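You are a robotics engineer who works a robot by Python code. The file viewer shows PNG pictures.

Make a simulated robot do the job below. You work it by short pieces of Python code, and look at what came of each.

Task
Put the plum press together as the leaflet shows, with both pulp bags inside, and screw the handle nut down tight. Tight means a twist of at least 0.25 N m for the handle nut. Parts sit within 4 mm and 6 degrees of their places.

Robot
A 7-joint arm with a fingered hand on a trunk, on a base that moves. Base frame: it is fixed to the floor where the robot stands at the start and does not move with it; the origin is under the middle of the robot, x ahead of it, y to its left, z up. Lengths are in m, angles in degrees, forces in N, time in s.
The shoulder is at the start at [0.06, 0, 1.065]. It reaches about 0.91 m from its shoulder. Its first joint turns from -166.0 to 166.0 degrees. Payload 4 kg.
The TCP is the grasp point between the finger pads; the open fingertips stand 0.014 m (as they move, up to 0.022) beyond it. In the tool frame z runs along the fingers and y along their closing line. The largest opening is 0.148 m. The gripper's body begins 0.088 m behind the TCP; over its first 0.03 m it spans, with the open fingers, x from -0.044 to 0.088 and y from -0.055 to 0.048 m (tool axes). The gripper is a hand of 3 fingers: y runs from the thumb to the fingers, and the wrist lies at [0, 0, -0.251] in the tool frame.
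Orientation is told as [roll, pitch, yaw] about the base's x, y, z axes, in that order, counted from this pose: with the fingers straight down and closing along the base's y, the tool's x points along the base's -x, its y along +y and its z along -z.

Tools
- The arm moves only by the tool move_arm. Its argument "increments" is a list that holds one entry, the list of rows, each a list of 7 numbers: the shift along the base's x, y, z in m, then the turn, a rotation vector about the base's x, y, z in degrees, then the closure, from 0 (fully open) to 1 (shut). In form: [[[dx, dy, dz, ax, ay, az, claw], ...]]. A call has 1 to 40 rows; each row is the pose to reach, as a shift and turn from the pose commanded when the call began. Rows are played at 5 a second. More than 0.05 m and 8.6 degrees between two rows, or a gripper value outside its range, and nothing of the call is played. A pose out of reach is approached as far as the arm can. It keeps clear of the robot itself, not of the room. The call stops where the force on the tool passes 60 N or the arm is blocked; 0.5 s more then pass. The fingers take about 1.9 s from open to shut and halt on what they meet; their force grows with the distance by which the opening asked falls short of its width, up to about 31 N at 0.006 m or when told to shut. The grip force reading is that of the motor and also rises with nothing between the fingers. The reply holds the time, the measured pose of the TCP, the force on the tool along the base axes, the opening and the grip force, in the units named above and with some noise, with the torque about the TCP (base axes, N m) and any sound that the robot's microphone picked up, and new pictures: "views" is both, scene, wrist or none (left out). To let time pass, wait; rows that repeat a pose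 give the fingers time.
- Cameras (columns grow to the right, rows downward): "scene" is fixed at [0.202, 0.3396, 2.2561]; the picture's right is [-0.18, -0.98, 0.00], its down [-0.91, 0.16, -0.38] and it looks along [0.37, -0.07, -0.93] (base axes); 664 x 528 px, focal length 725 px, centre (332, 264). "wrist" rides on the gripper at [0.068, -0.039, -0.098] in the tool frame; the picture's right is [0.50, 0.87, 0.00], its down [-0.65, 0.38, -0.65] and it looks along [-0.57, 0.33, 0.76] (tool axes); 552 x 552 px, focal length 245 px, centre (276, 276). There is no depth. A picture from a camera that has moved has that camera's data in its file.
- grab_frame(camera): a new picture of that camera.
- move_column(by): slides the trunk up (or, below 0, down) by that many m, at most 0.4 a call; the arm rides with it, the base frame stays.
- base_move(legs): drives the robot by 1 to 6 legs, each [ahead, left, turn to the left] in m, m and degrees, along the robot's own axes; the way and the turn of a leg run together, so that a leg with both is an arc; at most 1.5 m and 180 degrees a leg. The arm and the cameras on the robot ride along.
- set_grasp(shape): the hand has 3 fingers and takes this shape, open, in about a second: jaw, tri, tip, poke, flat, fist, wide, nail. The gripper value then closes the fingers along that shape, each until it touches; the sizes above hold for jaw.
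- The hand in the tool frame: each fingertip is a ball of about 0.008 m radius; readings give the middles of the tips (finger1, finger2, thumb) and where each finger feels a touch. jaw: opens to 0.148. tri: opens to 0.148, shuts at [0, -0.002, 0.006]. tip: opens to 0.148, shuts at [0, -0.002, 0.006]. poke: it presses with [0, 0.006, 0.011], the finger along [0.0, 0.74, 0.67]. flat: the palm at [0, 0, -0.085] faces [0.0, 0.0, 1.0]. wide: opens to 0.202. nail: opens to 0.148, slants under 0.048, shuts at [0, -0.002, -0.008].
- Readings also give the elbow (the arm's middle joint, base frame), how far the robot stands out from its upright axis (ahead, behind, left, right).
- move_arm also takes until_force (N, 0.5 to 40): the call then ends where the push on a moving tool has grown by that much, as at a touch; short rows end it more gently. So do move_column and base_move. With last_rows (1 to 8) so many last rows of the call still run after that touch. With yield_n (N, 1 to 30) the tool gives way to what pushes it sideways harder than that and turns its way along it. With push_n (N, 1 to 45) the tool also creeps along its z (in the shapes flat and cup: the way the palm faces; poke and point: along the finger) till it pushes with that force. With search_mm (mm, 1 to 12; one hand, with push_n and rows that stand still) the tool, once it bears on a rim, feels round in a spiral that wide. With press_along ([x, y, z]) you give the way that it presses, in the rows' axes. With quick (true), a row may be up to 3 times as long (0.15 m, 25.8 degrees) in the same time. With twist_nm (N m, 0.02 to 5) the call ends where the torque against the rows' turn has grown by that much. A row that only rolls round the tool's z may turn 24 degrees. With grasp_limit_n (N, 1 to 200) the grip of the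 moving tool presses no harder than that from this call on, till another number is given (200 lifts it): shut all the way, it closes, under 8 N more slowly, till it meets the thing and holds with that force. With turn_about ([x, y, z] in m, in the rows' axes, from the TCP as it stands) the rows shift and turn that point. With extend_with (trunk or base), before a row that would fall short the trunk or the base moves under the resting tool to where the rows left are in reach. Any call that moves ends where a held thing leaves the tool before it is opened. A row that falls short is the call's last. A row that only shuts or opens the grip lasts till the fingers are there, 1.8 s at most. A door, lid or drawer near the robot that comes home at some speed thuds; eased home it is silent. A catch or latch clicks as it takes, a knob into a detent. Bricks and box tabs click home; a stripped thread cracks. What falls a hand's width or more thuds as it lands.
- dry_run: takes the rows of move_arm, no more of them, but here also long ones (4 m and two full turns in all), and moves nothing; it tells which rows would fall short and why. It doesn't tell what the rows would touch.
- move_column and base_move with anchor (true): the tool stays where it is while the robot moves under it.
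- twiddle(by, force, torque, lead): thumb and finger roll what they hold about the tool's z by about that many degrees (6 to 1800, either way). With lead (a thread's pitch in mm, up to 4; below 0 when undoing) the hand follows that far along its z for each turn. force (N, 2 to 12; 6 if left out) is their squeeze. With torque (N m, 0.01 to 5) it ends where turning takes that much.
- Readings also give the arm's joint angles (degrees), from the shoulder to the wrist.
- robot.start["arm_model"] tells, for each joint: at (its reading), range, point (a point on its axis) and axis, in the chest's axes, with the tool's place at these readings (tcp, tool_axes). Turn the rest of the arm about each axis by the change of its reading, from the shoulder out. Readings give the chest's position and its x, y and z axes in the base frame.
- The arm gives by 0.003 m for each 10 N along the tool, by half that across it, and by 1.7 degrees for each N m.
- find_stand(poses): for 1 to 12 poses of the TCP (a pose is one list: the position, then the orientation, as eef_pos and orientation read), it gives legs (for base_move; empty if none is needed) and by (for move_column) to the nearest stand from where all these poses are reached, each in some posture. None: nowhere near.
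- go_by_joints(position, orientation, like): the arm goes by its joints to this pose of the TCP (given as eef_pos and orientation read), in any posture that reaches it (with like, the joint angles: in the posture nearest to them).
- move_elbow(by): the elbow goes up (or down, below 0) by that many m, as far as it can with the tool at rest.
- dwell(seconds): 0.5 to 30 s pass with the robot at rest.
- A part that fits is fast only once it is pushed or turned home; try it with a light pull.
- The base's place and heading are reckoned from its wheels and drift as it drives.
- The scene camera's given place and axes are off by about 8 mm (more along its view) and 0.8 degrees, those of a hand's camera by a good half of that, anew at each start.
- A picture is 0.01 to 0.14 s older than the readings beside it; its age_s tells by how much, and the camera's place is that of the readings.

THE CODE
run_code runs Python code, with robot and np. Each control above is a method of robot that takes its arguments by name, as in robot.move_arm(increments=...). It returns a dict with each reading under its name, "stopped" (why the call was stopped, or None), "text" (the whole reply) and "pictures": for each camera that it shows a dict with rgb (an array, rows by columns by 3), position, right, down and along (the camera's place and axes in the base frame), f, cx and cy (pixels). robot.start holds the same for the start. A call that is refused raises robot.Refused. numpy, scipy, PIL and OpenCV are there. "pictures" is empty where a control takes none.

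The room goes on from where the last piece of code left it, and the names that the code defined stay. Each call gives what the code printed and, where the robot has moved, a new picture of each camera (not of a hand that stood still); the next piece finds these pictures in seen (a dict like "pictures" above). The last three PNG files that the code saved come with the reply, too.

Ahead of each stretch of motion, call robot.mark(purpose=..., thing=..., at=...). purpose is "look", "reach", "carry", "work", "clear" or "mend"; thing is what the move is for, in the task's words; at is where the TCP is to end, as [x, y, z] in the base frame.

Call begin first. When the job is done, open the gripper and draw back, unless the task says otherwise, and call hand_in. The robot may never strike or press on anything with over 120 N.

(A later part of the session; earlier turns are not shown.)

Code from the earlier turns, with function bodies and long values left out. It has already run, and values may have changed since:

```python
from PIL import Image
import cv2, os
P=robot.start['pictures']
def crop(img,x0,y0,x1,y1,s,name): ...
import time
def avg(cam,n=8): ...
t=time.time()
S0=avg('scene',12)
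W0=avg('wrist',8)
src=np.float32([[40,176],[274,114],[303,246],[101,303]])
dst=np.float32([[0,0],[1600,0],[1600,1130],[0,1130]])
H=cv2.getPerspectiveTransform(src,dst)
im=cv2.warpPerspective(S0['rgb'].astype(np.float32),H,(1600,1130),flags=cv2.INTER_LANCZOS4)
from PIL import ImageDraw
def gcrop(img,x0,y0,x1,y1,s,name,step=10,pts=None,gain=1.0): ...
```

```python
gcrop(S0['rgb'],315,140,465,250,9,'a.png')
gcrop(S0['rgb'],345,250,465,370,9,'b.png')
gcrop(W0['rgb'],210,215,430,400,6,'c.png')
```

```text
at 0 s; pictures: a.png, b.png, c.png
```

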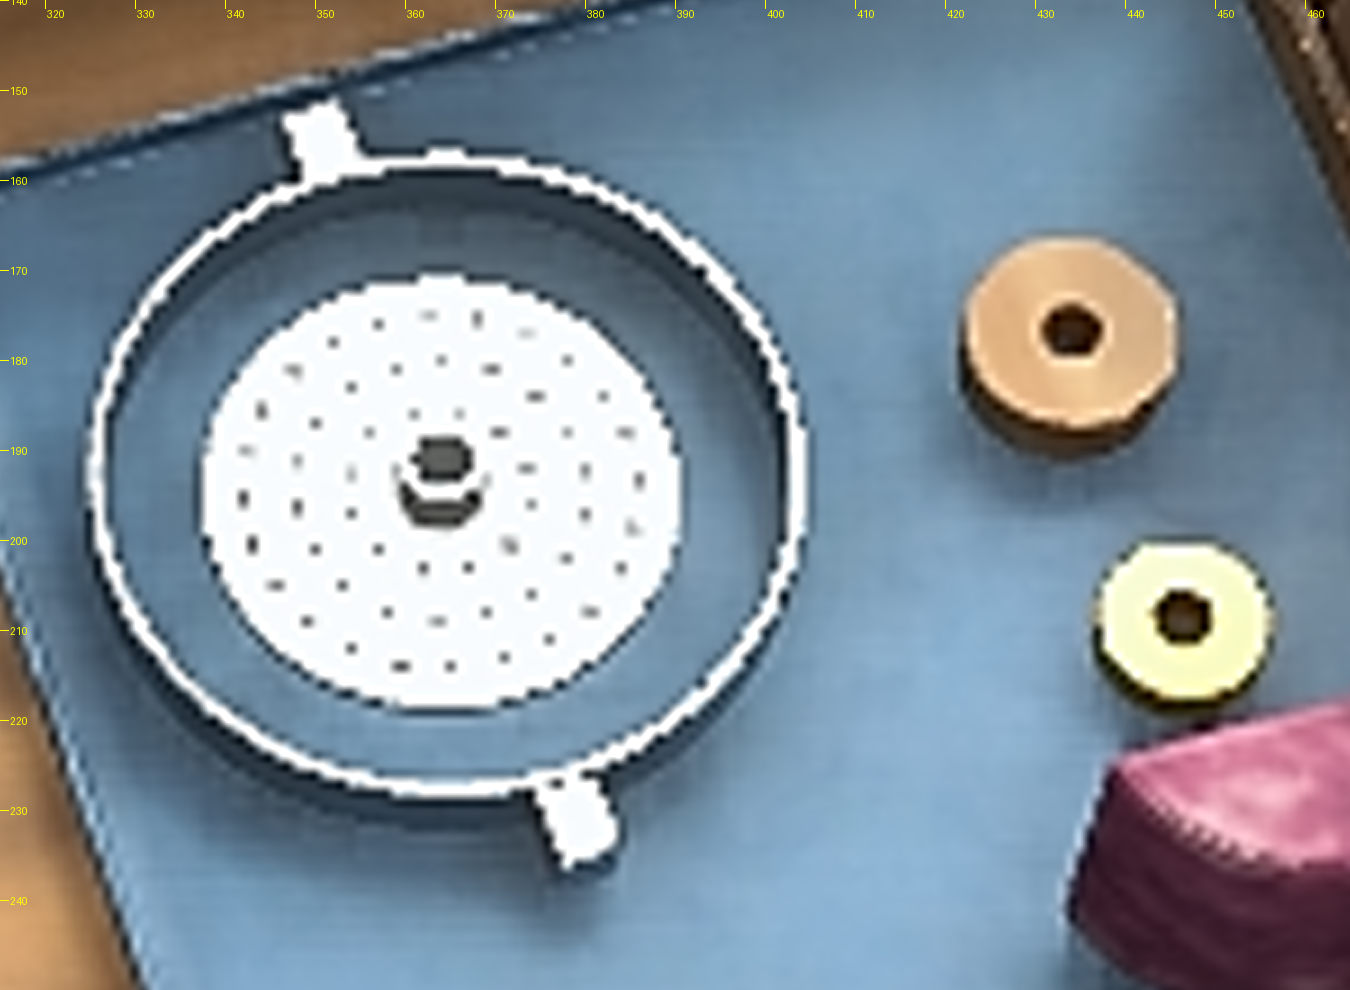

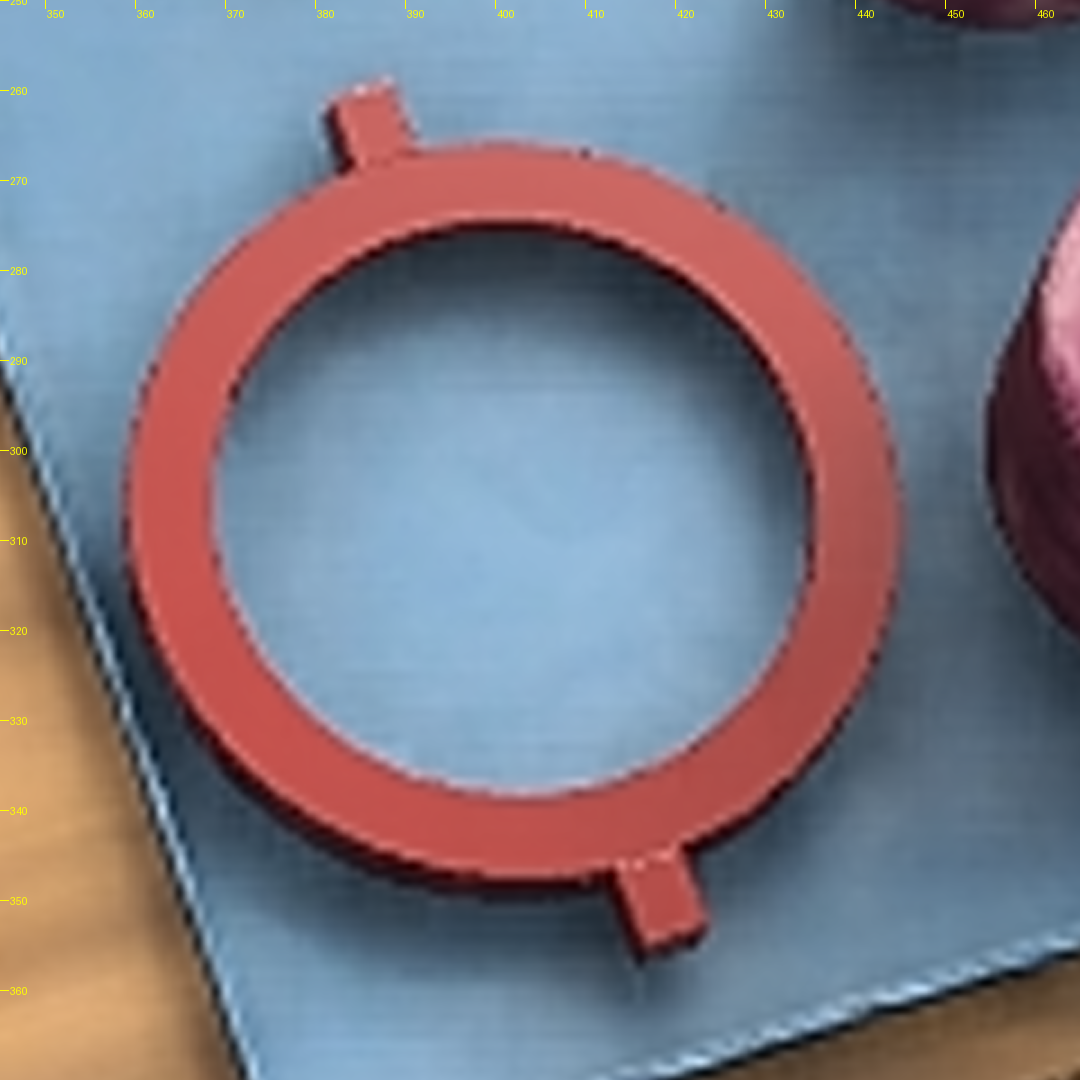

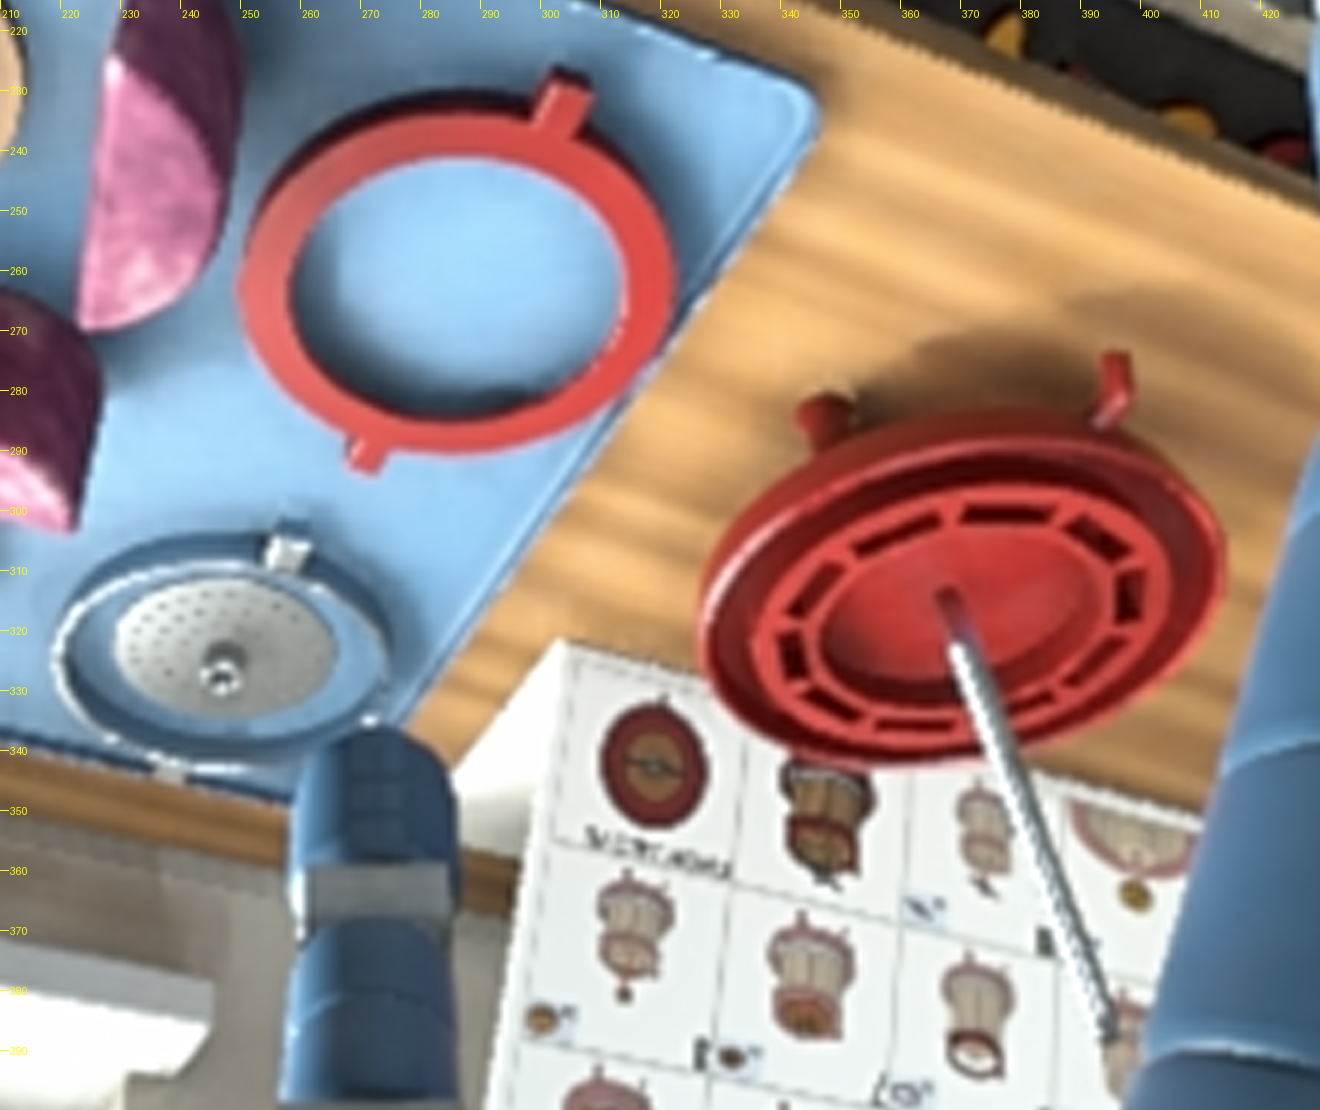

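```python
np.set_printoptions(precision=4,suppress=True,linewidth=160)
from scipy.spatial.transform import Rotation as Rot
from scipy.optimize import least_squares
def ray(c,u,v):
    d=c['along']+c['right']*(u-c['cx'])/c['f']+c['down']*(v-c['cy'])/c['f']
    return np.array(c['position']),d/np.linalg.norm(d)
def proj(c,X):
    X=np.asarray(X,float)-c['position']
    z=X@c['along']
    return np.stack([c['cx']+c['f']*(X@c['right'])/z, c['cy']+c['f']*(X@c['down'])/z],-1)
def onz(c,u,v,z):
    o,d=ray(c,u,v); return o+d*(z-o[2])/d[2]
def tri(obs):
    A=np.zeros((3,3));b=np.zeros(3)
    for c,u,v in obs:
        o,d=ray(c,u,v);M=np.eye(3)-np.outer(d,d);A+=M;b+=M@o
    X=np.linalg.solve(A,b)
    return X,[np.round(proj(c,X)-[u,v],1) for c,u,v in obs]
pairs={
'nut':((554,256.4),(137.6,219.4)),
'plate':((518.1,271.3),(180.4,233.3)),
'blockA':((504.6,231.3),(169.7,258.7)),
'blockB':((434.1,176.6),(196.9,312.0)),
'strainer':((364.1,191),(246.9,327.7)),
'stL0':((506.2,182.9),(149.1,312.1)),
'stL1':((496.4,161.4),(147.4,325.8)),
'stL2':((486.6,140.5),(146.1,338.1)),
'stL3':((477.2,120),(144.9,349.1)),
'stL4':((467.9,100),(143.8,359.3)),
'stR0':((532.8,175.2),(120.5,305.4)),
'stR1':((522.5,153.7),(120.4,319.6)),
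'bagA_r':((489.5,211.5),(175.7,290.7)),
'bagA_l':((438.3,224.8),(222.5,304)),
'bagB_f':((468.8,268),(223,270)),
'bagB_n':((498.7,315),(227.8,224.5)),
'ringear_n':((418.2,350),(303.7,232.8)),
'ringear_f':((386.2,263.5),(271.3,291)),
'hoopear_n':((379.2,231),(258,307)),
'hoopear_f':((350.8,155.5),(238.2,343.3)),
'spin_top':((257.6,282.8),(394.5,387)),
'spin_bot':((267.6,317.8),(367.8,314.3)),
'slot_n':((267.5,351.3),(377.8,300.6)),
}
for k,(a,b) in pairs.items():
    print(k,*tri([(S0,*a),(W0,*b)]))
```

```text
nut [ 0.6842 -0.2     0.8762] [array([-5.1,  3.1]), array([-6.6,  0.2])]
plate [ 0.6532 -0.1102  0.9053] [array([-4.1,  4.1]), array([-5.8,  1.4])]
blockA [ 0.7562 -0.1164  0.8743] [array([-4.4,  3.7]), array([-5.4,  1. ])]
blockB [ 0.9068 -0.0009  0.8761] [array([-4. ,  3.9]), array([-4.2,  1.3])]
strainer [0.8958 0.1526 0.8806] [array([-2.9,  4.2]), array([-3.3,  1.6])]
stL0 [ 0.8112 -0.1074  0.9913] [array([-5. ,  3.2]), array([-6.,  1.])]
stL1 [ 0.8617 -0.1011  0.9912] [array([-4.9,  3.1]), array([-5.6,  1. ])]
stL2 [ 0.9121 -0.0942  0.991 ] [array([-4.9,  3. ]), array([-5.3,  1.1])]
stL3 [ 0.9627 -0.0876  0.9908] [array([-4.9,  3. ]), array([-5.1,  1.1])]
stL4 [ 1.0129 -0.0807  0.9913] [array([-4.8,  3. ]), array([-4.9,  1.1])]
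stR0 [ 0.8209 -0.164   0.9893] [array([-5.4,  2.7]), array([-6.5,  0.6])]
stR1 [ 0.8723 -0.1579  0.9881] [array([-5.2,  2.6]), array([-6.1,  0.7])]
bagA_r [ 0.7766 -0.0754  0.9422] [array([-4.5,  3.7]), array([-5.4,  1.3])]
bagA_l [0.7628 0.032  0.9457] [array([-3.6,  4.4]), array([-4.6,  1.9])]
bagB_f [ 0.6611 -0.0053  0.9503] [array([-3. ,  4.1]), array([-4.5,  1.9])]
bagB_n [ 0.5559 -0.0365  0.9581] [array([-2.3,  4.3]), array([-4.7,  2.6])]
ringear_n [0.5318 0.1132 0.8966] [array([-0.6,  3.9]), array([-2.8,  2.6])]
ringear_f [0.7214 0.1395 0.8858] [array([-2.2,  4.7]), array([-3.6,  2.1])]
hoopear_n [0.7974 0.1393 0.8811] [array([-2.7,  4.6]), array([-3.6,  1.9])]
hoopear_f [0.988  0.1647 0.8775] [array([-3.2,  4.1]), array([-3.3,  1.5])]
spin_top [0.6434 0.3907 1.1034] [array([-1.1,  4.1]), array([-3.,  2.])]
spin_bot [0.6421 0.3889 0.9139] [array([-0.7,  3.6]), array([-2.2,  1.6])]
slot_n [0.5926 0.3961 0.8926] [array([ 0.3, -2. ]), array([ 1.2, -0.9])]
at 0 s; pictures: none, as the robot has not moved
```

```python
print(robot.start['text'][:100])
for n,(u,v) in dict(fl=(12,513),fm=(300,423),fr=(555,344),br=(492,77.5),r2=(566,230),trayfl=(378,381),traybl=(303,161)).items():
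    print(n,onz(S0,u,v,0.855))
for n,(u,v) in dict(fr=(111.5,118.5),fm=(300,193),fl=(430,250),r2=(113,250),trayfl=(346,231),trayfr=(133,150)).items():
    print('w',n,onz(W0,u,v,0.855))
gcrop(S0['rgb'],330,330,664,528,4,'a.png',step=20)
gcrop(W0['rgb'],150,0,552,260,3.5,'b.png',step=20)
gcrop(S0['rgb'],0,0,664,528,2,'c.png',step=50)
```

```text
clock: 0.0
eef_pos: [0.3946, -0.0237, 1.2319]
orientation: [-0.1, 0.0, 0.1]
wrist_force: [0.8, 0.8, 
fl [0.3803 0.9025 0.855 ]
fm [0.4488 0.3577 0.855 ]
fr [ 0.5136 -0.1681  0.855 ]
br [ 1.157  -0.2092  0.855 ]
r2 [ 0.7507 -0.2635  0.855 ]
trayfl [0.5024 0.1945 0.855 ]
traybl [1.0147 0.2596 0.855 ]
w fr [ 0.5223 -0.2644  0.855 ]
w fm [0.4715 0.0744 0.855 ]
w fl [0.4328 0.4148 0.855 ]
w r2 [ 0.8057 -0.2298  0.855 ]
w trayfl [0.4922 0.2103 0.855 ]
w trayfr [ 0.5548 -0.2256  0.855 ]
at 0 s; pictures: a.png, b.png, c.png
```

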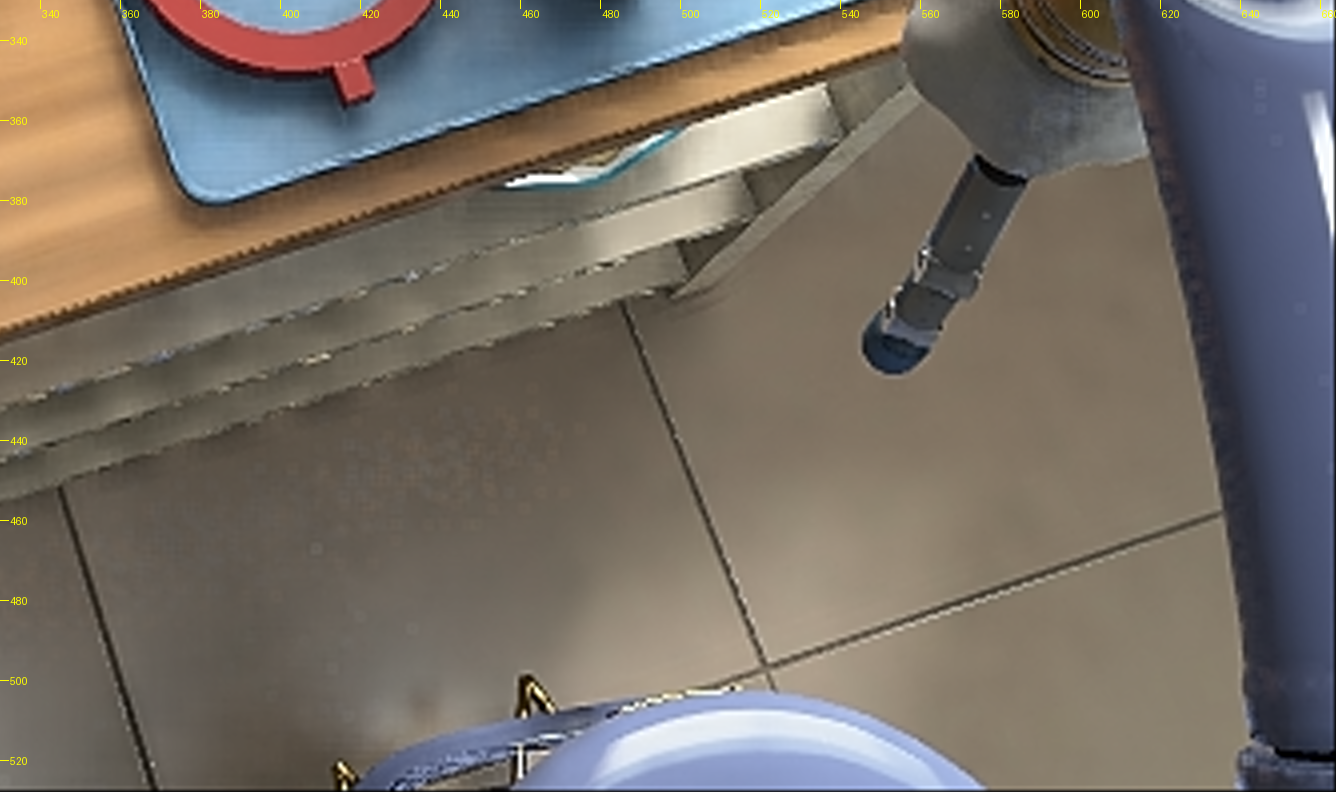

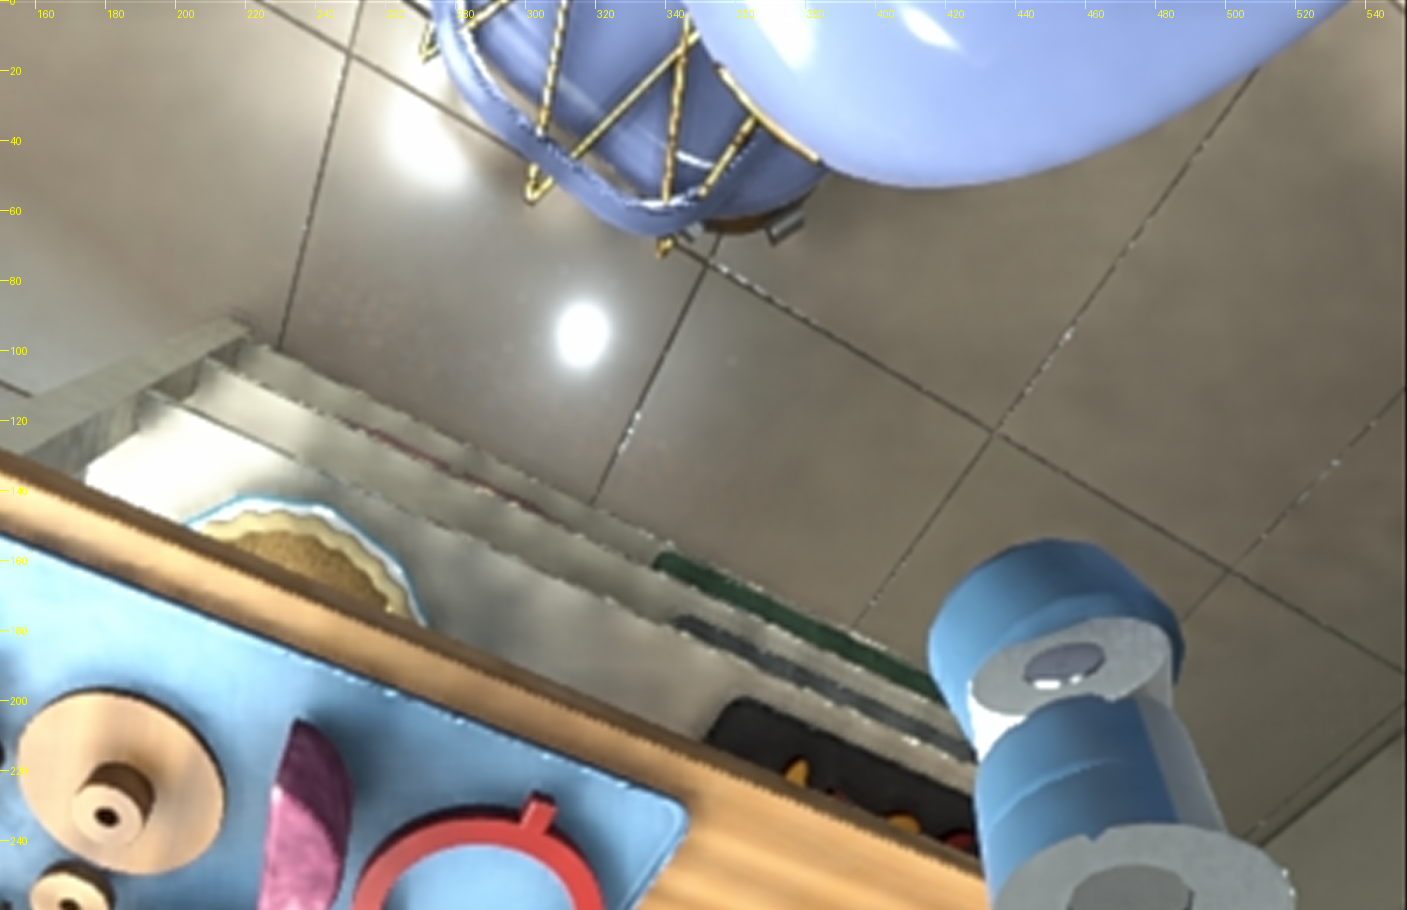

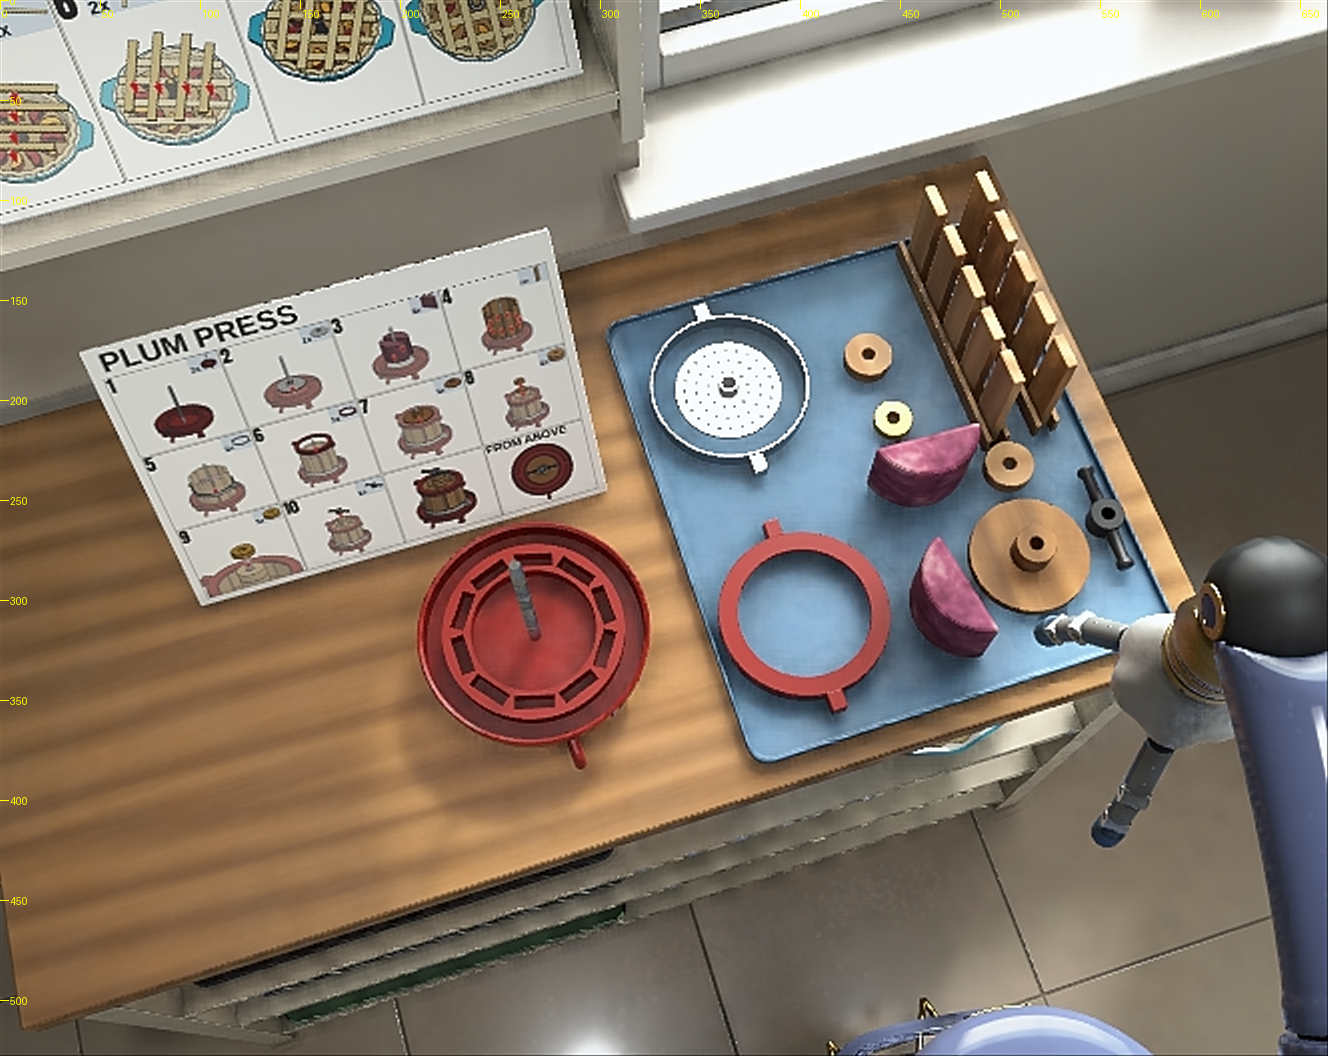

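```python
for a in [(462,499),(416,521)]:
    for b in [(302,57),(339,72),(273,16)]:
        print(a,b,*tri([(S0,*a),(W0,*b)]))
print('cab floor',onz(S0,499,404,0),onz(S0,345,451,0),onz(W0,228,100,0),onz(W0,320,144,0))
for z in (0.03,0.1,0.2,0.4,0.6): print(z,onz(W0,360,67,z),onz(W0,371,69,z),onz(W0,330,66,z),onz(W0,300,45,z))
for z in (0.8,0.9,1.0,1.1): print(z,onz(S0,518,503,z),onz(W0,410,53,z))
AM=robot.start['arm_model']
q0=np.array(AM['at']);AP=np.array(AM['point']);AX=np.array(AM['axis']);AX/=np.linalg.norm(AX,axis=1)[:,None]
QR=np.array(AM['range']);T0=np.array(AM['tcp']);R0m=np.array(AM['tool_axes']).T
def fk(q,full=False):
    R=np.eye(3);t=np.zeros(3);pts=[];axs=[]
    for i in range(7):
        pts.append(R@AP[i]+t);axs.append(R@AX[i])
        Ri=Rot.from_rotvec(AX[i]*np.radians(q[i]-q0[i])).as_matrix()
        t=t+R@(AP[i]-Ri@AP[i]);R=R@Ri
    if full: return R@T0+t,R@R0m,np.array(pts),np.array(axs)
    return R@T0+t,R@R0m
for e in (2,10,15,20,30,45):
    q=q0.copy();q[3]=e;p,R,pts,_=fk(q,True);print(e,np.linalg.norm(pts[5]-pts[1]))
print(fk(np.zeros(7),True))
```

```text
(462, 499) (302, 57) [ 0.2779 -0.0043  0.3598] [array([0.4, 0.6]), array([-0.1,  0.9])]
(462, 499) (339, 72) [0.2702 0.0541 0.672 ] [array([-0.9, -1.6]), array([ 0.7, -2.2])]
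(462, 499) (273, 16) [ 0.2564 -0.1017  0.0294] [array([15.9, 10.6]), array([ 3.8, 19.6])]
(416, 521) (302, 57) [ 0.2536  0.0399 -0.2935] [array([2.3, 3.4]), array([-0.4,  3.5])]
(416, 521) (339, 72) [0.248  0.117  0.3341] [array([0.4, 0.7]), array([-0.2,  0.9])]
(416, 521) (273, 16) [ 0.2221 -0.0781 -0.5389] [array([28.6,  9.3]), array([10.4, 24. ])]
cab floor [ 0.5484 -0.2504  0.    ] [0.4921 0.2476 0.    ] [ 0.5392 -0.1871  0.    ] [0.4771 0.2713 0.    ]
0.03 [0.1667 0.2347 0.03  ] [0.149  0.2776 0.03  ] [0.2249 0.1279 0.03  ] [ 0.234 -0.011  0.03 ]
0.1 [0.1754 0.2186 0.1   ] [0.1586 0.2592 0.1   ] [0.2304 0.1176 0.1   ] [ 0.239  -0.0138  0.1   ]
0.2 [0.1877 0.1956 0.2   ] [0.1724 0.2329 0.2   ] [0.2383 0.1029 0.2   ] [ 0.2462 -0.0179  0.2   ]
0.4 [0.2124 0.1497 0.4   ] [0.1998 0.1804 0.4   ] [0.2541 0.0734 0.4   ] [ 0.2606 -0.026   0.4   ]
0.6 [0.2372 0.1038 0.6   ] [0.2272 0.1279 0.6   ] [0.2698 0.0439 0.6   ] [ 0.275  -0.0341  0.6   ]
0.8 [ 0.2357 -0.0275  0.8   ] [0.209  0.1153 0.8   ]
0.9 [ 0.2334 -0.0023  0.9   ] [0.2313 0.0815 0.9   ]
1.0 [0.2311 0.0229 1.    ] [0.2537 0.0477 1.    ]
1.1 [0.2287 0.0481 1.1   ] [0.276  0.0139 1.1   ]
2 0.6612034662676429
10 0.663879039119212
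15 0.663909647483168
20 0.6626769642395678
30 0.6564335232064191
45 0.6377302913034507
(array([ 0.0599, -0.0001,  0.9109]), array([[-0., -1., -0.],
       [ 1., -0., -0.],
       [ 0., -0.,  1.]]), array([[ 0.06  , -0.0001, -0.1617],
       [ 0.06  , -0.0001,  0.0002],
       [ 0.0599, -0.    ,  0.1012],
       [ 0.0965, -0.0001,  0.3368],
       [ 0.0601, -0.0001,  0.4403],
       [ 0.06  , -0.0001,  0.6602],
       [ 0.0599, -0.0001,  0.7302]]), array([[ 0.    ,  0.0001, -1.    ],
       [-0.    ,  1.    ,  0.0001],
       [-0.    , -0.    ,  1.    ],
       [-0.    ,  1.    ,  0.0001],
       [-0.    , -0.0001,  1.    ],
       [ 0.    ,  1.    ,  0.    ],
       [-0.    , -0.    ,  1.    ]]))
at 0 s; pictures: none, as the robot has not moved
```

```python
for i in range(4):
    r=robot.grab_frame(camera='wrist');p=r['pictures']['wrist']
    print(list(r.keys()),p['position'].tolist(),p['right'].tolist(),p['along'].tolist(),p['age_s'])
print('pie',tri([(S0,478,377),(W0,228,142)]))
for n,(u,v) in dict(bl=(101,303),br=(303,246)).items(): print(n,onz(S0,u,v,0.855))
print(tri([(S0,303,246),(W0,303,321.5)]),tri([(S0,274,114),(W0,290,441)]))
RD=np.diag([-1.,1,-1])
def Rz(a): return Rot.from_euler('z',a,degrees=True).as_matrix()
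def Rv(v): return Rot.from_rotvec(np.radians(v)).as_matrix()
def rpy2R(o): return Rot.from_euler('xyz',o,degrees=True).as_matrix()@RD
def R2rpy(R): return Rot.from_matrix(R@RD.T).as_euler('xyz',degrees=True)
print(rpy2R(robot.start['orientation']))
R=rpy2R(robot.start['orientation']);print(R.T@(W0['position']-robot.start['eef_pos']),R.T@W0['right'],R.T@W0['down'],R.T@W0['along'])
print(robot.find_stand(poses=[[0.896,0.153,0.88,0,0,0],[0.64,0.39,1.14,0,0,0],[0.70,0.43,1.02,0,0,0],[1.02,-0.14,0.98,0,-30,7],[0.6,-0.02,0.93,0,0,0],[0.907,0,0.87,0,0,0]])['text'])
```

```text
['stopped', 'text', 'taken', 'pictures'] [0.3274, -0.0638, 1.33] [-0.5005, 0.8657, -0.0003] [0.5671, 0.3277, -0.7557] 0.025
['stopped', 'text', 'taken', 'pictures'] [0.3274, -0.0638, 1.33] [-0.5005, 0.8657, -0.0003] [0.5671, 0.3277, -0.7557] 0.025
['stopped', 'text', 'taken', 'pictures'] [0.3274, -0.0638, 1.33] [-0.5005, 0.8657, -0.0003] [0.5671, 0.3277, -0.7557] 0.025
['stopped', 'text', 'taken', 'pictures'] [0.3274, -0.0638, 1.33] [-0.5005, 0.8657, -0.0003] [0.5671, 0.3277, -0.7557] 0.025
pie (array([ 0.56  , -0.0991,  0.4603]), [array([ 0.5, -3. ]), array([ 1.8, -1.7])])
bl [0.7597 0.7187 0.855 ]
br [0.8124 0.2926 0.855 ]
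(array([0.8016, 0.297 , 0.8637]), [array([-1.4,  3.3]), array([-2.1,  1.3])]) (array([0.9445, 0.3209, 1.1393]), [array([-4. ,  5.7]), array([-4.4,  2.6])])
[[-1.     -0.0017  0.    ]
 [-0.0017  1.     -0.0017]
 [-0.     -0.0017 -1.    ]]
[ 0.0673 -0.0402 -0.098 ] [ 0.499   0.8666 -0.0012] [-0.6548  0.376  -0.6556] [-0.5677  0.328   0.7551]
legs: None
by: None
at 0 s; pictures: scene, wrist
```

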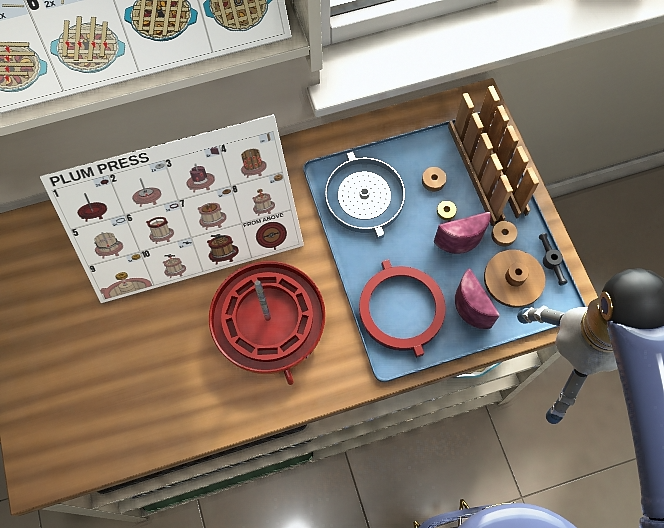

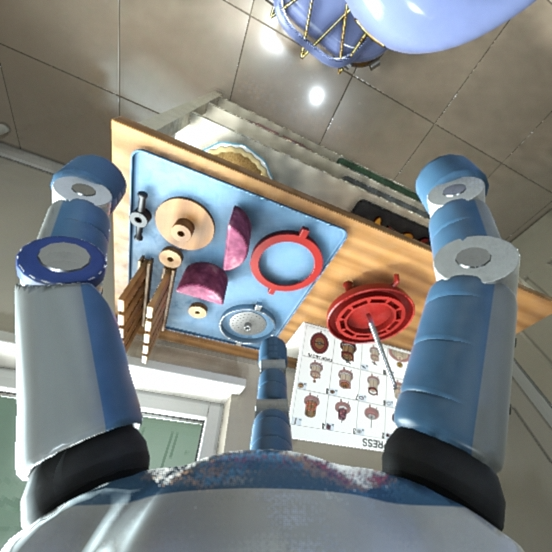

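```python
def ik(p,R,chest,yaw,qs,w=0.002):
    C=Rz(yaw);pl=C.T@(np.array(p)-chest);Rl=C.T@R
    def f(q):
        a,b=fk(q);return np.r_[(a-pl)*100,Rot.from_matrix(b@Rl.T).as_rotvec()*20,(q-qs)*w*0.1]
    s=least_squares(f,np.clip(qs,QR[:,0]+.1,QR[:,1]-.1),bounds=(QR[:,0],QR[:,1]))
    a,b=fk(s.x);return s.x,np.linalg.norm(a-pl),np.degrees(Rot.from_matrix(b@Rl.T).magnitude())
ch=np.array([0.2,0.006,1.145])
tests=[[0.896,0.153,0.88,0,0,0],[0.64,0.39,1.14,0,0,0],[0.70,0.43,1.02,0,0,0],[1.02,-0.14,0.98,0,-30,7],[1.02,-0.14,0.98,0,-35,7],[0.6,-0.02,0.93,0,0,0],[0.907,0,0.87,0,0,0]]
for t in tests:
    print(t,*ik(t[:3],rpy2R(t[3:]),ch,7.2,np.array([0,45,0,60,0,70,-90.])))
    print('   ',robot.find_stand(poses=[t])['text'].replace('\n',' '))
```

```text
[0.896, 0.153, 0.88, 0, 0, 0] [ -5.4469  74.2419  -0.9715  34.7684   0.9848  70.9957 -77.9335] 1.4470292133128594e-07 5.228250039479338e-05
    legs: [[0.225, 0.15, 0.0]] by: 0.0
[0.64, 0.39, 1.14, 0, 0, 0] [-34.932   32.287    4.2708  67.6928  -2.3158  80.104  -43.8553] 3.734913830573222e-08 2.20633242935935e-05
    legs: [[0.225, 0.15, 0.0]] by: 0.0
[0.7, 0.43, 1.02, 0, 0, 0] [-36.2428  51.3429  -0.1007  55.0621   0.0798  73.5993 -46.6395] 3.551082155618293e-08 2.2103167435970225e-05
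    legs: [[0.225, 0.15, 0.0]] by: 0.0
[1.02, -0.14, 0.98, 0, -30, 7] [  23.5358   73.203     6.8864   25.2422    5.7655   53.9485 -115.2153] 2.3356056534145697e-07 7.15477382971249e-05
    legs: [[0.6, -0.6, 0.0]] by: 0.0
[1.02, -0.14, 0.98, 0, -35, 7] [  26.4842   66.1012   10.8464   42.1343    6.1746   40.0572 -118.3045] 3.665111910582568e-08 2.6362342904926546e-05
    legs: [[0.45, -0.525, 0.0]] by: 0.0
[0.6, -0.02, 0.93, 0, 0, 0] [ 10.0743  20.9636  -3.0515 130.2812   2.2554  28.8009 -97.6998] 8.536287438717406e-08 4.4284582423375416e-05
    legs: [[0.075, 0.0, 0.0]] by: 0.0
[0.907, 0, 0.87, 0, 0, 0] [  8.0981  73.6159  -0.9296  37.8654   0.9542  68.5233 -91.5055] 1.1254139966059772e-07 3.959363924272146e-05
    legs: [[0.75, -0.525, 0.0]] by: 0.0
at 0 s; pictures: scene, wrist
```

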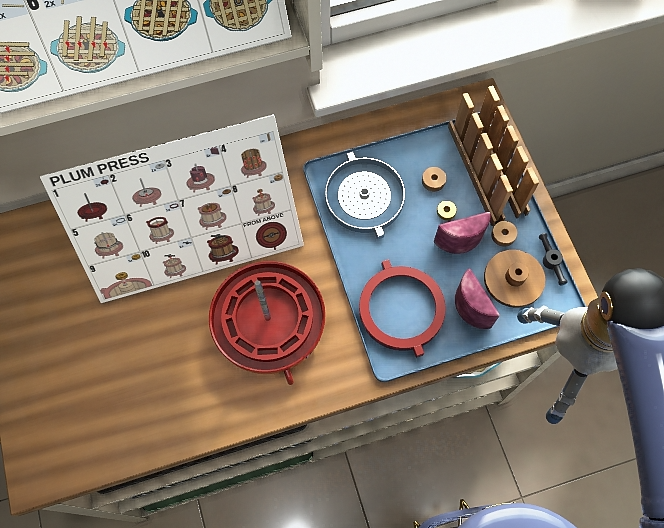

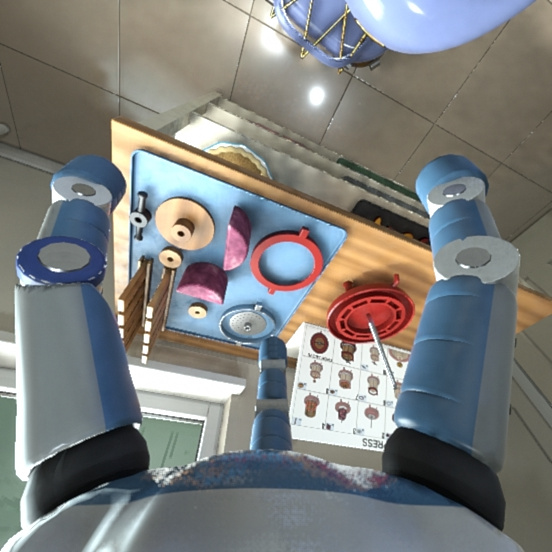

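```python
import pickle
from scipy.spatial.transform import Slerp
def camR(c):
    M=np.stack([c['right'],c['down'],c['along']],1);U,_,Vt=np.linalg.svd(M);return U@Vt
U,_,Vt=np.linalg.svd(R0m);R0n=U@Vt
MR=R0n.T@camR(W0); Mp=R0n.T@(W0['position']-(T0+[0,0,1.065]))
print(MR,Mp)
def toolpose(c):
    R=camR(c)@MR.T;return c['position']-R@Mp,R
VIEWS={}
class St: pass
st=St();st.claw=0.0;st.last=robot.start
def snap(tag=None,n=3,scene=False):
    w=avg('wrist',n);w.pop('all');w['rgb']=w['rgb'].astype(np.float32)
    st.p,st.R=toolpose(w);w['tp']=st.p.copy();w['tR']=st.R.copy();w['tips']=np.array(st.last['fingertips']);w['kind']='w';st.w=w
    if tag: VIEWS[tag]=w
    if scene:
        s=avg('scene',2);s.pop('all');s['rgb']=s['rgb'].astype(np.float32);s['tp']=w['tp'];s['tR']=w['tR'];s['tips']=w['tips'];s['kind']='s';st.s=s
        if tag: VIEWS[tag+'_s']=s
    return w
def rep(r,full=False):
    st.last=r
    if full: print(r['text']);return
    keys=['clock','stopped','wrist_force','torque','opening','grip_force','joint angles']
    print({k:r.get(k) for k in keys})
    known=('clock','eef_pos','orientation','wrist_force','torque','opening','grip_force','shape','joint angles','elbow','trunk travel','robot x','stands out','chest ','fingertips')
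    for l in r['text'].split('\n'):
        if not l.startswith(known): print('  |',l)
W0['tp'],W0['tR']=toolpose(W0);W0['kind']='w';VIEWS['w0']=W0;S0['kind']='s';VIEWS['s0']=S0
robot.mark(purpose='reach',thing='strainer plate',at=[0.896,0.153,0.88])
r=robot.move_column(by=0.07);rep(r,True);snap('w1',4,True)
r=robot.base_move(legs=[[0.203,-0.005,7.2]]);rep(r,True);snap('w2',4,True)
print(st.p,R2rpy(st.R))
```

```text
[[ 0.5    -0.6545 -0.5671]
 [ 0.866   0.3779  0.3274]
 [ 0.0001 -0.6549  0.7558]] [ 0.0677 -0.0392 -0.0979]
clock: 1.4
eef_pos: [0.3948, -0.0246, 1.3015]
orientation: [-0.1, 0.0, 0.1]
wrist_force: [-1.4, 0.4, 0.5]
torque: [-0.02, -0.03, -0.03]
opening: 0.1478
grip_force: 0.0
shape: jaw
fingertips: [[0.0706, 0.0406, 0.0057], [-0.0715, 0.0418, 0.0057], [0.0008, -0.082, 0.0054]]
joint angles: [-0.2, -2.7, -4.1, 84.9, -0.2, 97.8, -94.0]
elbow: [0.0791, -0.0018, 1.4714]
trunk travel left (down, up): [-0.57, 0.02]
robot x, y, heading: [0.0018, -0.0019, 0.1]
stands out: [0.478, 0.285, 0.334, 0.261]
chest position: [0.0003, -0.0006, 1.1347]
chest axes: [[1.0, 0.0, -0.0001], [0.0, 1.0, -0.0001], [0.0001, 0.0001, 1.0]]
clock: 3.7
eef_pos: [0.5987, 0.0299, 1.3013]
orientation: [0.0, 0.0, 7.1]
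wrist_force: [0.0, 0.0, -0.3]
torque: [0.03, 0.02, -0.03]
opening: 0.1478
grip_force: 0.0
shape: jaw
fingertips: [[0.0706, 0.0406, 0.0057], [-0.0715, 0.0418, 0.0057], [0.0008, -0.082, 0.0054]]
joint angles: [-0.1, -2.7, -4.1, 85.0, -0.2, 97.7, -94.0]
elbow: [0.2827, 0.0144, 1.4735]
trunk travel left (down, up): [-0.57, 0.02]
robot x, y, heading: [0.2052, 0.0058, 7.2]
stands out: [0.478, 0.341, 0.334, 0.277]
chest position: [0.2024, 0.0076, 1.1339]
chest axes: [[0.9926, 0.121, -0.0006], [-0.121, 0.9926, 0.0], [0.0005, 0.0001, 1.0]]
[0.5984 0.031  1.3021] [-0.0541  0.0054  6.9696]
at 4 s; pictures: scene, wrist
```

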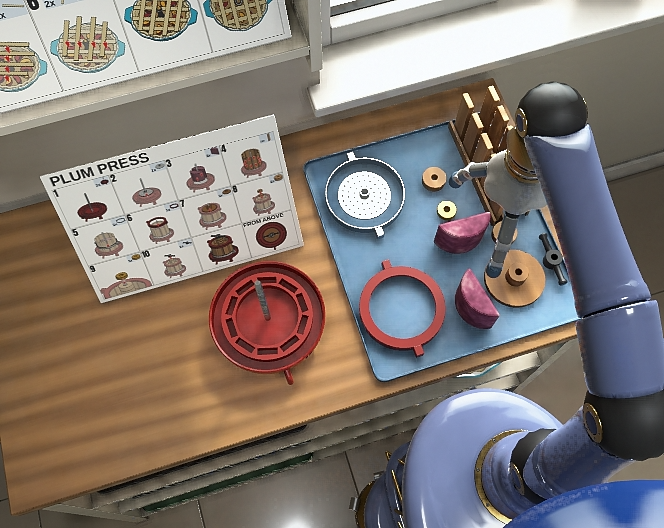

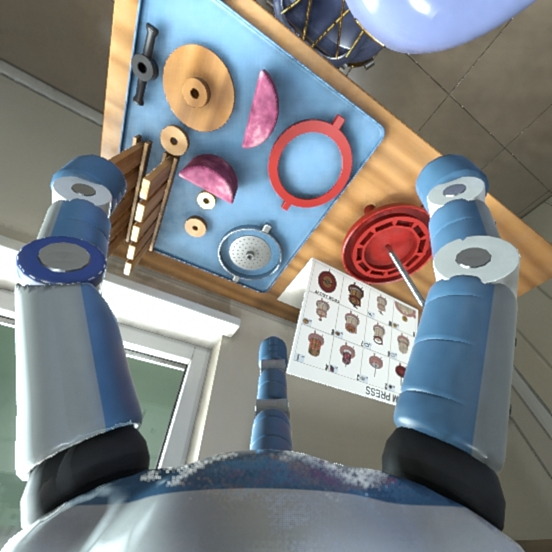

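```python
def mkR(yaw,lean=(0,0)): return Rv([lean[0],lean[1],0])@Rz(yaw)@RD
def leanto(az,t):  # wrist leans toward azimuth az by t degrees
    a=np.radians(az);return np.array([-np.sin(a)*t,np.cos(a)*t])
def decomp(R):
    up=-R[:,2];ax=np.cross([0,0,1],up);s=np.linalg.norm(ax)
    lean=ax/s*np.degrees(np.arctan2(s,up[2])) if s>1e-9 else np.zeros(3)
    M=Rv(-lean)@R@RD.T;return np.degrees(np.arctan2(M[1,0],M[0,0])),lean[:2]
def cur():
    yaw,lean=decomp(st.R);q=st.last['joint angles']
    est=7-q[0]+q[2]*np.cos(np.radians(q[1]))-90-q[6]
    yaw+=360*np.round((est-yaw)/360)
    return np.r_[st.p,yaw,lean,st.claw]
def WP(p=None,yaw=None,lean=None,claw=None,v=None,r=None): return dict(p=p,yaw=yaw,lean=lean,claw=claw,v=v,r=r)
def plan(wps,v=0.22,w=40,start=None,ease=0.45):
    X=[cur() if start is None else start];V=[];RR=[]
    for k in wps:
        x=X[-1].copy()
        if k['p'] is not None:x[:3]=k['p']
        if k['yaw'] is not None:x[3]=k['yaw']
        if k['lean'] is not None:x[4:6]=k['lean']
        if k['claw'] is not None:x[6]=k['claw']
        X.append(x);V.append(k['v'] or v);RR.append(0.03 if k['r'] is None else k['r'])
    X=np.array(X);pts=[X[0]];vs=[]
    def line(a,b,vv):
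        for s in np.linspace(0,1,41)[1:]: pts.append(a+(b-a)*s);vs.append(vv)
    for i in range(1,len(X)):
        if i<len(X)-1 and RR[i-1]>0:
            la=np.linalg.norm((X[i]-X[i-1])[:3])+1e-9;lb=np.linalg.norm((X[i+1]-X[i])[:3])+1e-9
            a=X[i]+(X[i-1]-X[i])*min(0.5,RR[i-1]/la);b=X[i]+(X[i+1]-X[i])*min(0.5,RR[i-1]/lb)
            line(pts[-1].copy(),a,V[i-1])
            for s in np.linspace(0,1,31)[1:]: pts.append((1-s)**2*a+2*s*(1-s)*X[i]+s*s*b);vs.append(V[i-1]*(1-s)+V[i]*s)
        else: line(pts[-1].copy(),X[i],V[i-1])
    pts=np.array(pts);d=np.diff(pts,axis=0)
    dt=np.maximum.reduce([np.linalg.norm(d[:,:3],axis=1)/np.array(vs),np.linalg.norm(d[:,3:6],axis=1)/w,np.abs(d[:,6])*1.9])+1e-9
    T=np.r_[0,np.cumsum(dt)];tot=T[-1];e=min(ease,tot)
    n=max(1,int(np.ceil((tot+e)/0.2)));tt=np.arange(1,n+1)/n*(tot+e)
    s=np.where(tt<e,tt**2/(2*e+1e-12),np.where(tt>tot,tot-(tot+e-tt)**2/(2*e+1e-12),tt-e/2))
    return np.stack([np.interp(s,T,pts[:,j]) for j in range(7)],1)
def torows(P):
    rows=[];prev=np.zeros(3)
    for x in P:
        rv=np.degrees(Rot.from_matrix(mkR(x[3],x[4:6])@st.R.T).as_rotvec());n=np.linalg.norm(rv)
        if n>90:
            alt=rv*(n-360)/n
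            if np.linalg.norm(alt-prev)<np.linalg.norm(rv-prev): rv=alt
        prev=rv;rows.append([*map(float,x[:3]-st.p),*map(float,rv),float(np.clip(x[6],0,1))])
    return rows
def dry(wps,**k):
    P=plan(wps,**k);print(len(P),robot.dry_run(increments=[torows(P[:40] if len(P)<=40 else P[np.linspace(0,len(P)-1,40).astype(int)])])['text']);return P
def play(P,tag=None,n=3,scene=False,full=False,**kw):
    for i in range(0,len(P),40):
        r=robot.move_arm(increments=[torows(P[i:i+40])],**kw);st.claw=float(P[i:i+40][-1,6]);rep(r,full)
        last=i+40>=len(P) or r['stopped']
        snap(tag if last else None,n if last else 1,scene and last)
        if r['stopped']:break
    c=cur();print('at',c,'err mm',np.round((c[:3]-P[-1,:3])*1000,1),'deg',np.round(c[3:6]-P[-1,3:6],2))
    return r
def go(wps,tag=None,v=0.22,w=40,n=3,scene=False,full=False,hold=0,ease=0.45,**kw):
    P=plan(wps,v,w,ease=ease)
    if hold:P=np.r_[P,np.repeat(P[-1:],hold,0)]
    return play(P,tag,n,scene,full,**kw)
print(cur())
dry([WP([0.73,0.085,1.15],32,(0,0),0.3),WP([0.85,0.135,1.0],57,None,0.55),WP([0.896,0.153,0.93],65),WP([0.896,0.153,0.875])])
go([WP([0.73,0.085,1.15],32,(0,0),0.3)],'w3',n=5,scene=True,full=True)
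go([WP([0.85,0.135,1.0],57,None,0.55)],'w4',n=5,scene=True,full=True)
Image.fromarray(VIEWS['w3']['rgb'].astype(np.uint8)).resize((1104,1104),Image.LANCZOS).save('a.png')
Image.fromarray(VIEWS['w4']['rgb'].astype(np.uint8)).resize((1104,1104),Image.LANCZOS).save('b.png')
```

```text
[ 0.5984  0.031   1.3021  6.9696 -0.0543 -0.0012  0.    ]
15 every row is in reach
fingertips at the last pose, as now bent (base frame): [[0.828, 0.106, 0.869], [0.888, 0.234, 0.869], [0.97, 0.118, 0.869]]
clock: 5.5
eef_pos: [0.73, 0.0848, 1.1495]
orientation: [0.0, 0.2, 32.1]
wrist_force: [0.7, -0.7, 0.0]
torque: [0.01, -0.03, 0.01]
opening: 0.1057
grip_force: 1.7
shape: jaw
fingertips: [[0.0526, 0.0298, 0.0053], [-0.0525, 0.0301, 0.0053], [0.0003, -0.0613, 0.0062]]
joint angles: [-1.7, 20.2, 0.0, 82.8, -0.1, 77.2, -113.4]
elbow: [0.4131, 0.034, 1.4401]
joints allow a turn about the tool's z of: [330.0, -60.0]
trunk travel left (down, up): [-0.57, 0.02]
robot x, y, heading: [0.2049, 0.0058, 7.1]
stands out: [0.588, 0.341, 0.334, 0.277]
chest position: [0.2025, 0.0057, 1.135]
chest axes: [[0.9927, 0.1209, -0.0002], [-0.1209, 0.9927, -0.0001], [0.0001, 0.0001, 1.0]]
at [ 0.7299  0.0853  1.1489 32.1342 -0.2135  0.1895  0.3   ] err mm [-0.1  0.3 -1.1] deg [ 0.13 -0.21  0.19]
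clock: 7.4
eef_pos: [0.8491, 0.1345, 1.0017]
orientation: [0.3, 0.1, 57.0]
wrist_force: [-0.6, 0.1, 0.0]
torque: [-0.07, -0.01, 0.0]
opening: 0.0636
grip_force: 0.2
shape: jaw
fingertips: [[0.0331, 0.019, 0.0055], [-0.0329, 0.0196, 0.0055], [-0.0002, -0.0401, 0.0056]]
joint angles: [-1.7, 50.5, 5.7, 58.4, -4.5, 71.6, -133.1]
elbow: [0.5437, 0.0617, 1.3205]
joints allow a turn about the tool's z of: [330.0, -50.0]
trunk travel left (down, up): [-0.57, 0.02]
robot x, y, heading: [0.2049, 0.0058, 7.1]
stands out: [0.723, 0.341, 0.334, 0.277]
chest position: [0.2024, 0.0056, 1.135]
chest axes: [[0.9927, 0.1209, 0.0], [-0.1209, 0.9927, 0.0], [0.0, 0.0, 1.0]]
at [ 0.8493  0.1327  1.001  56.9408 -0.0433  0.3161  0.55  ] err mm [-0.7 -2.3  1. ] deg [-0.06  0.17  0.13]
at 7 s; pictures: scene, wrist, a.png, b.png
```

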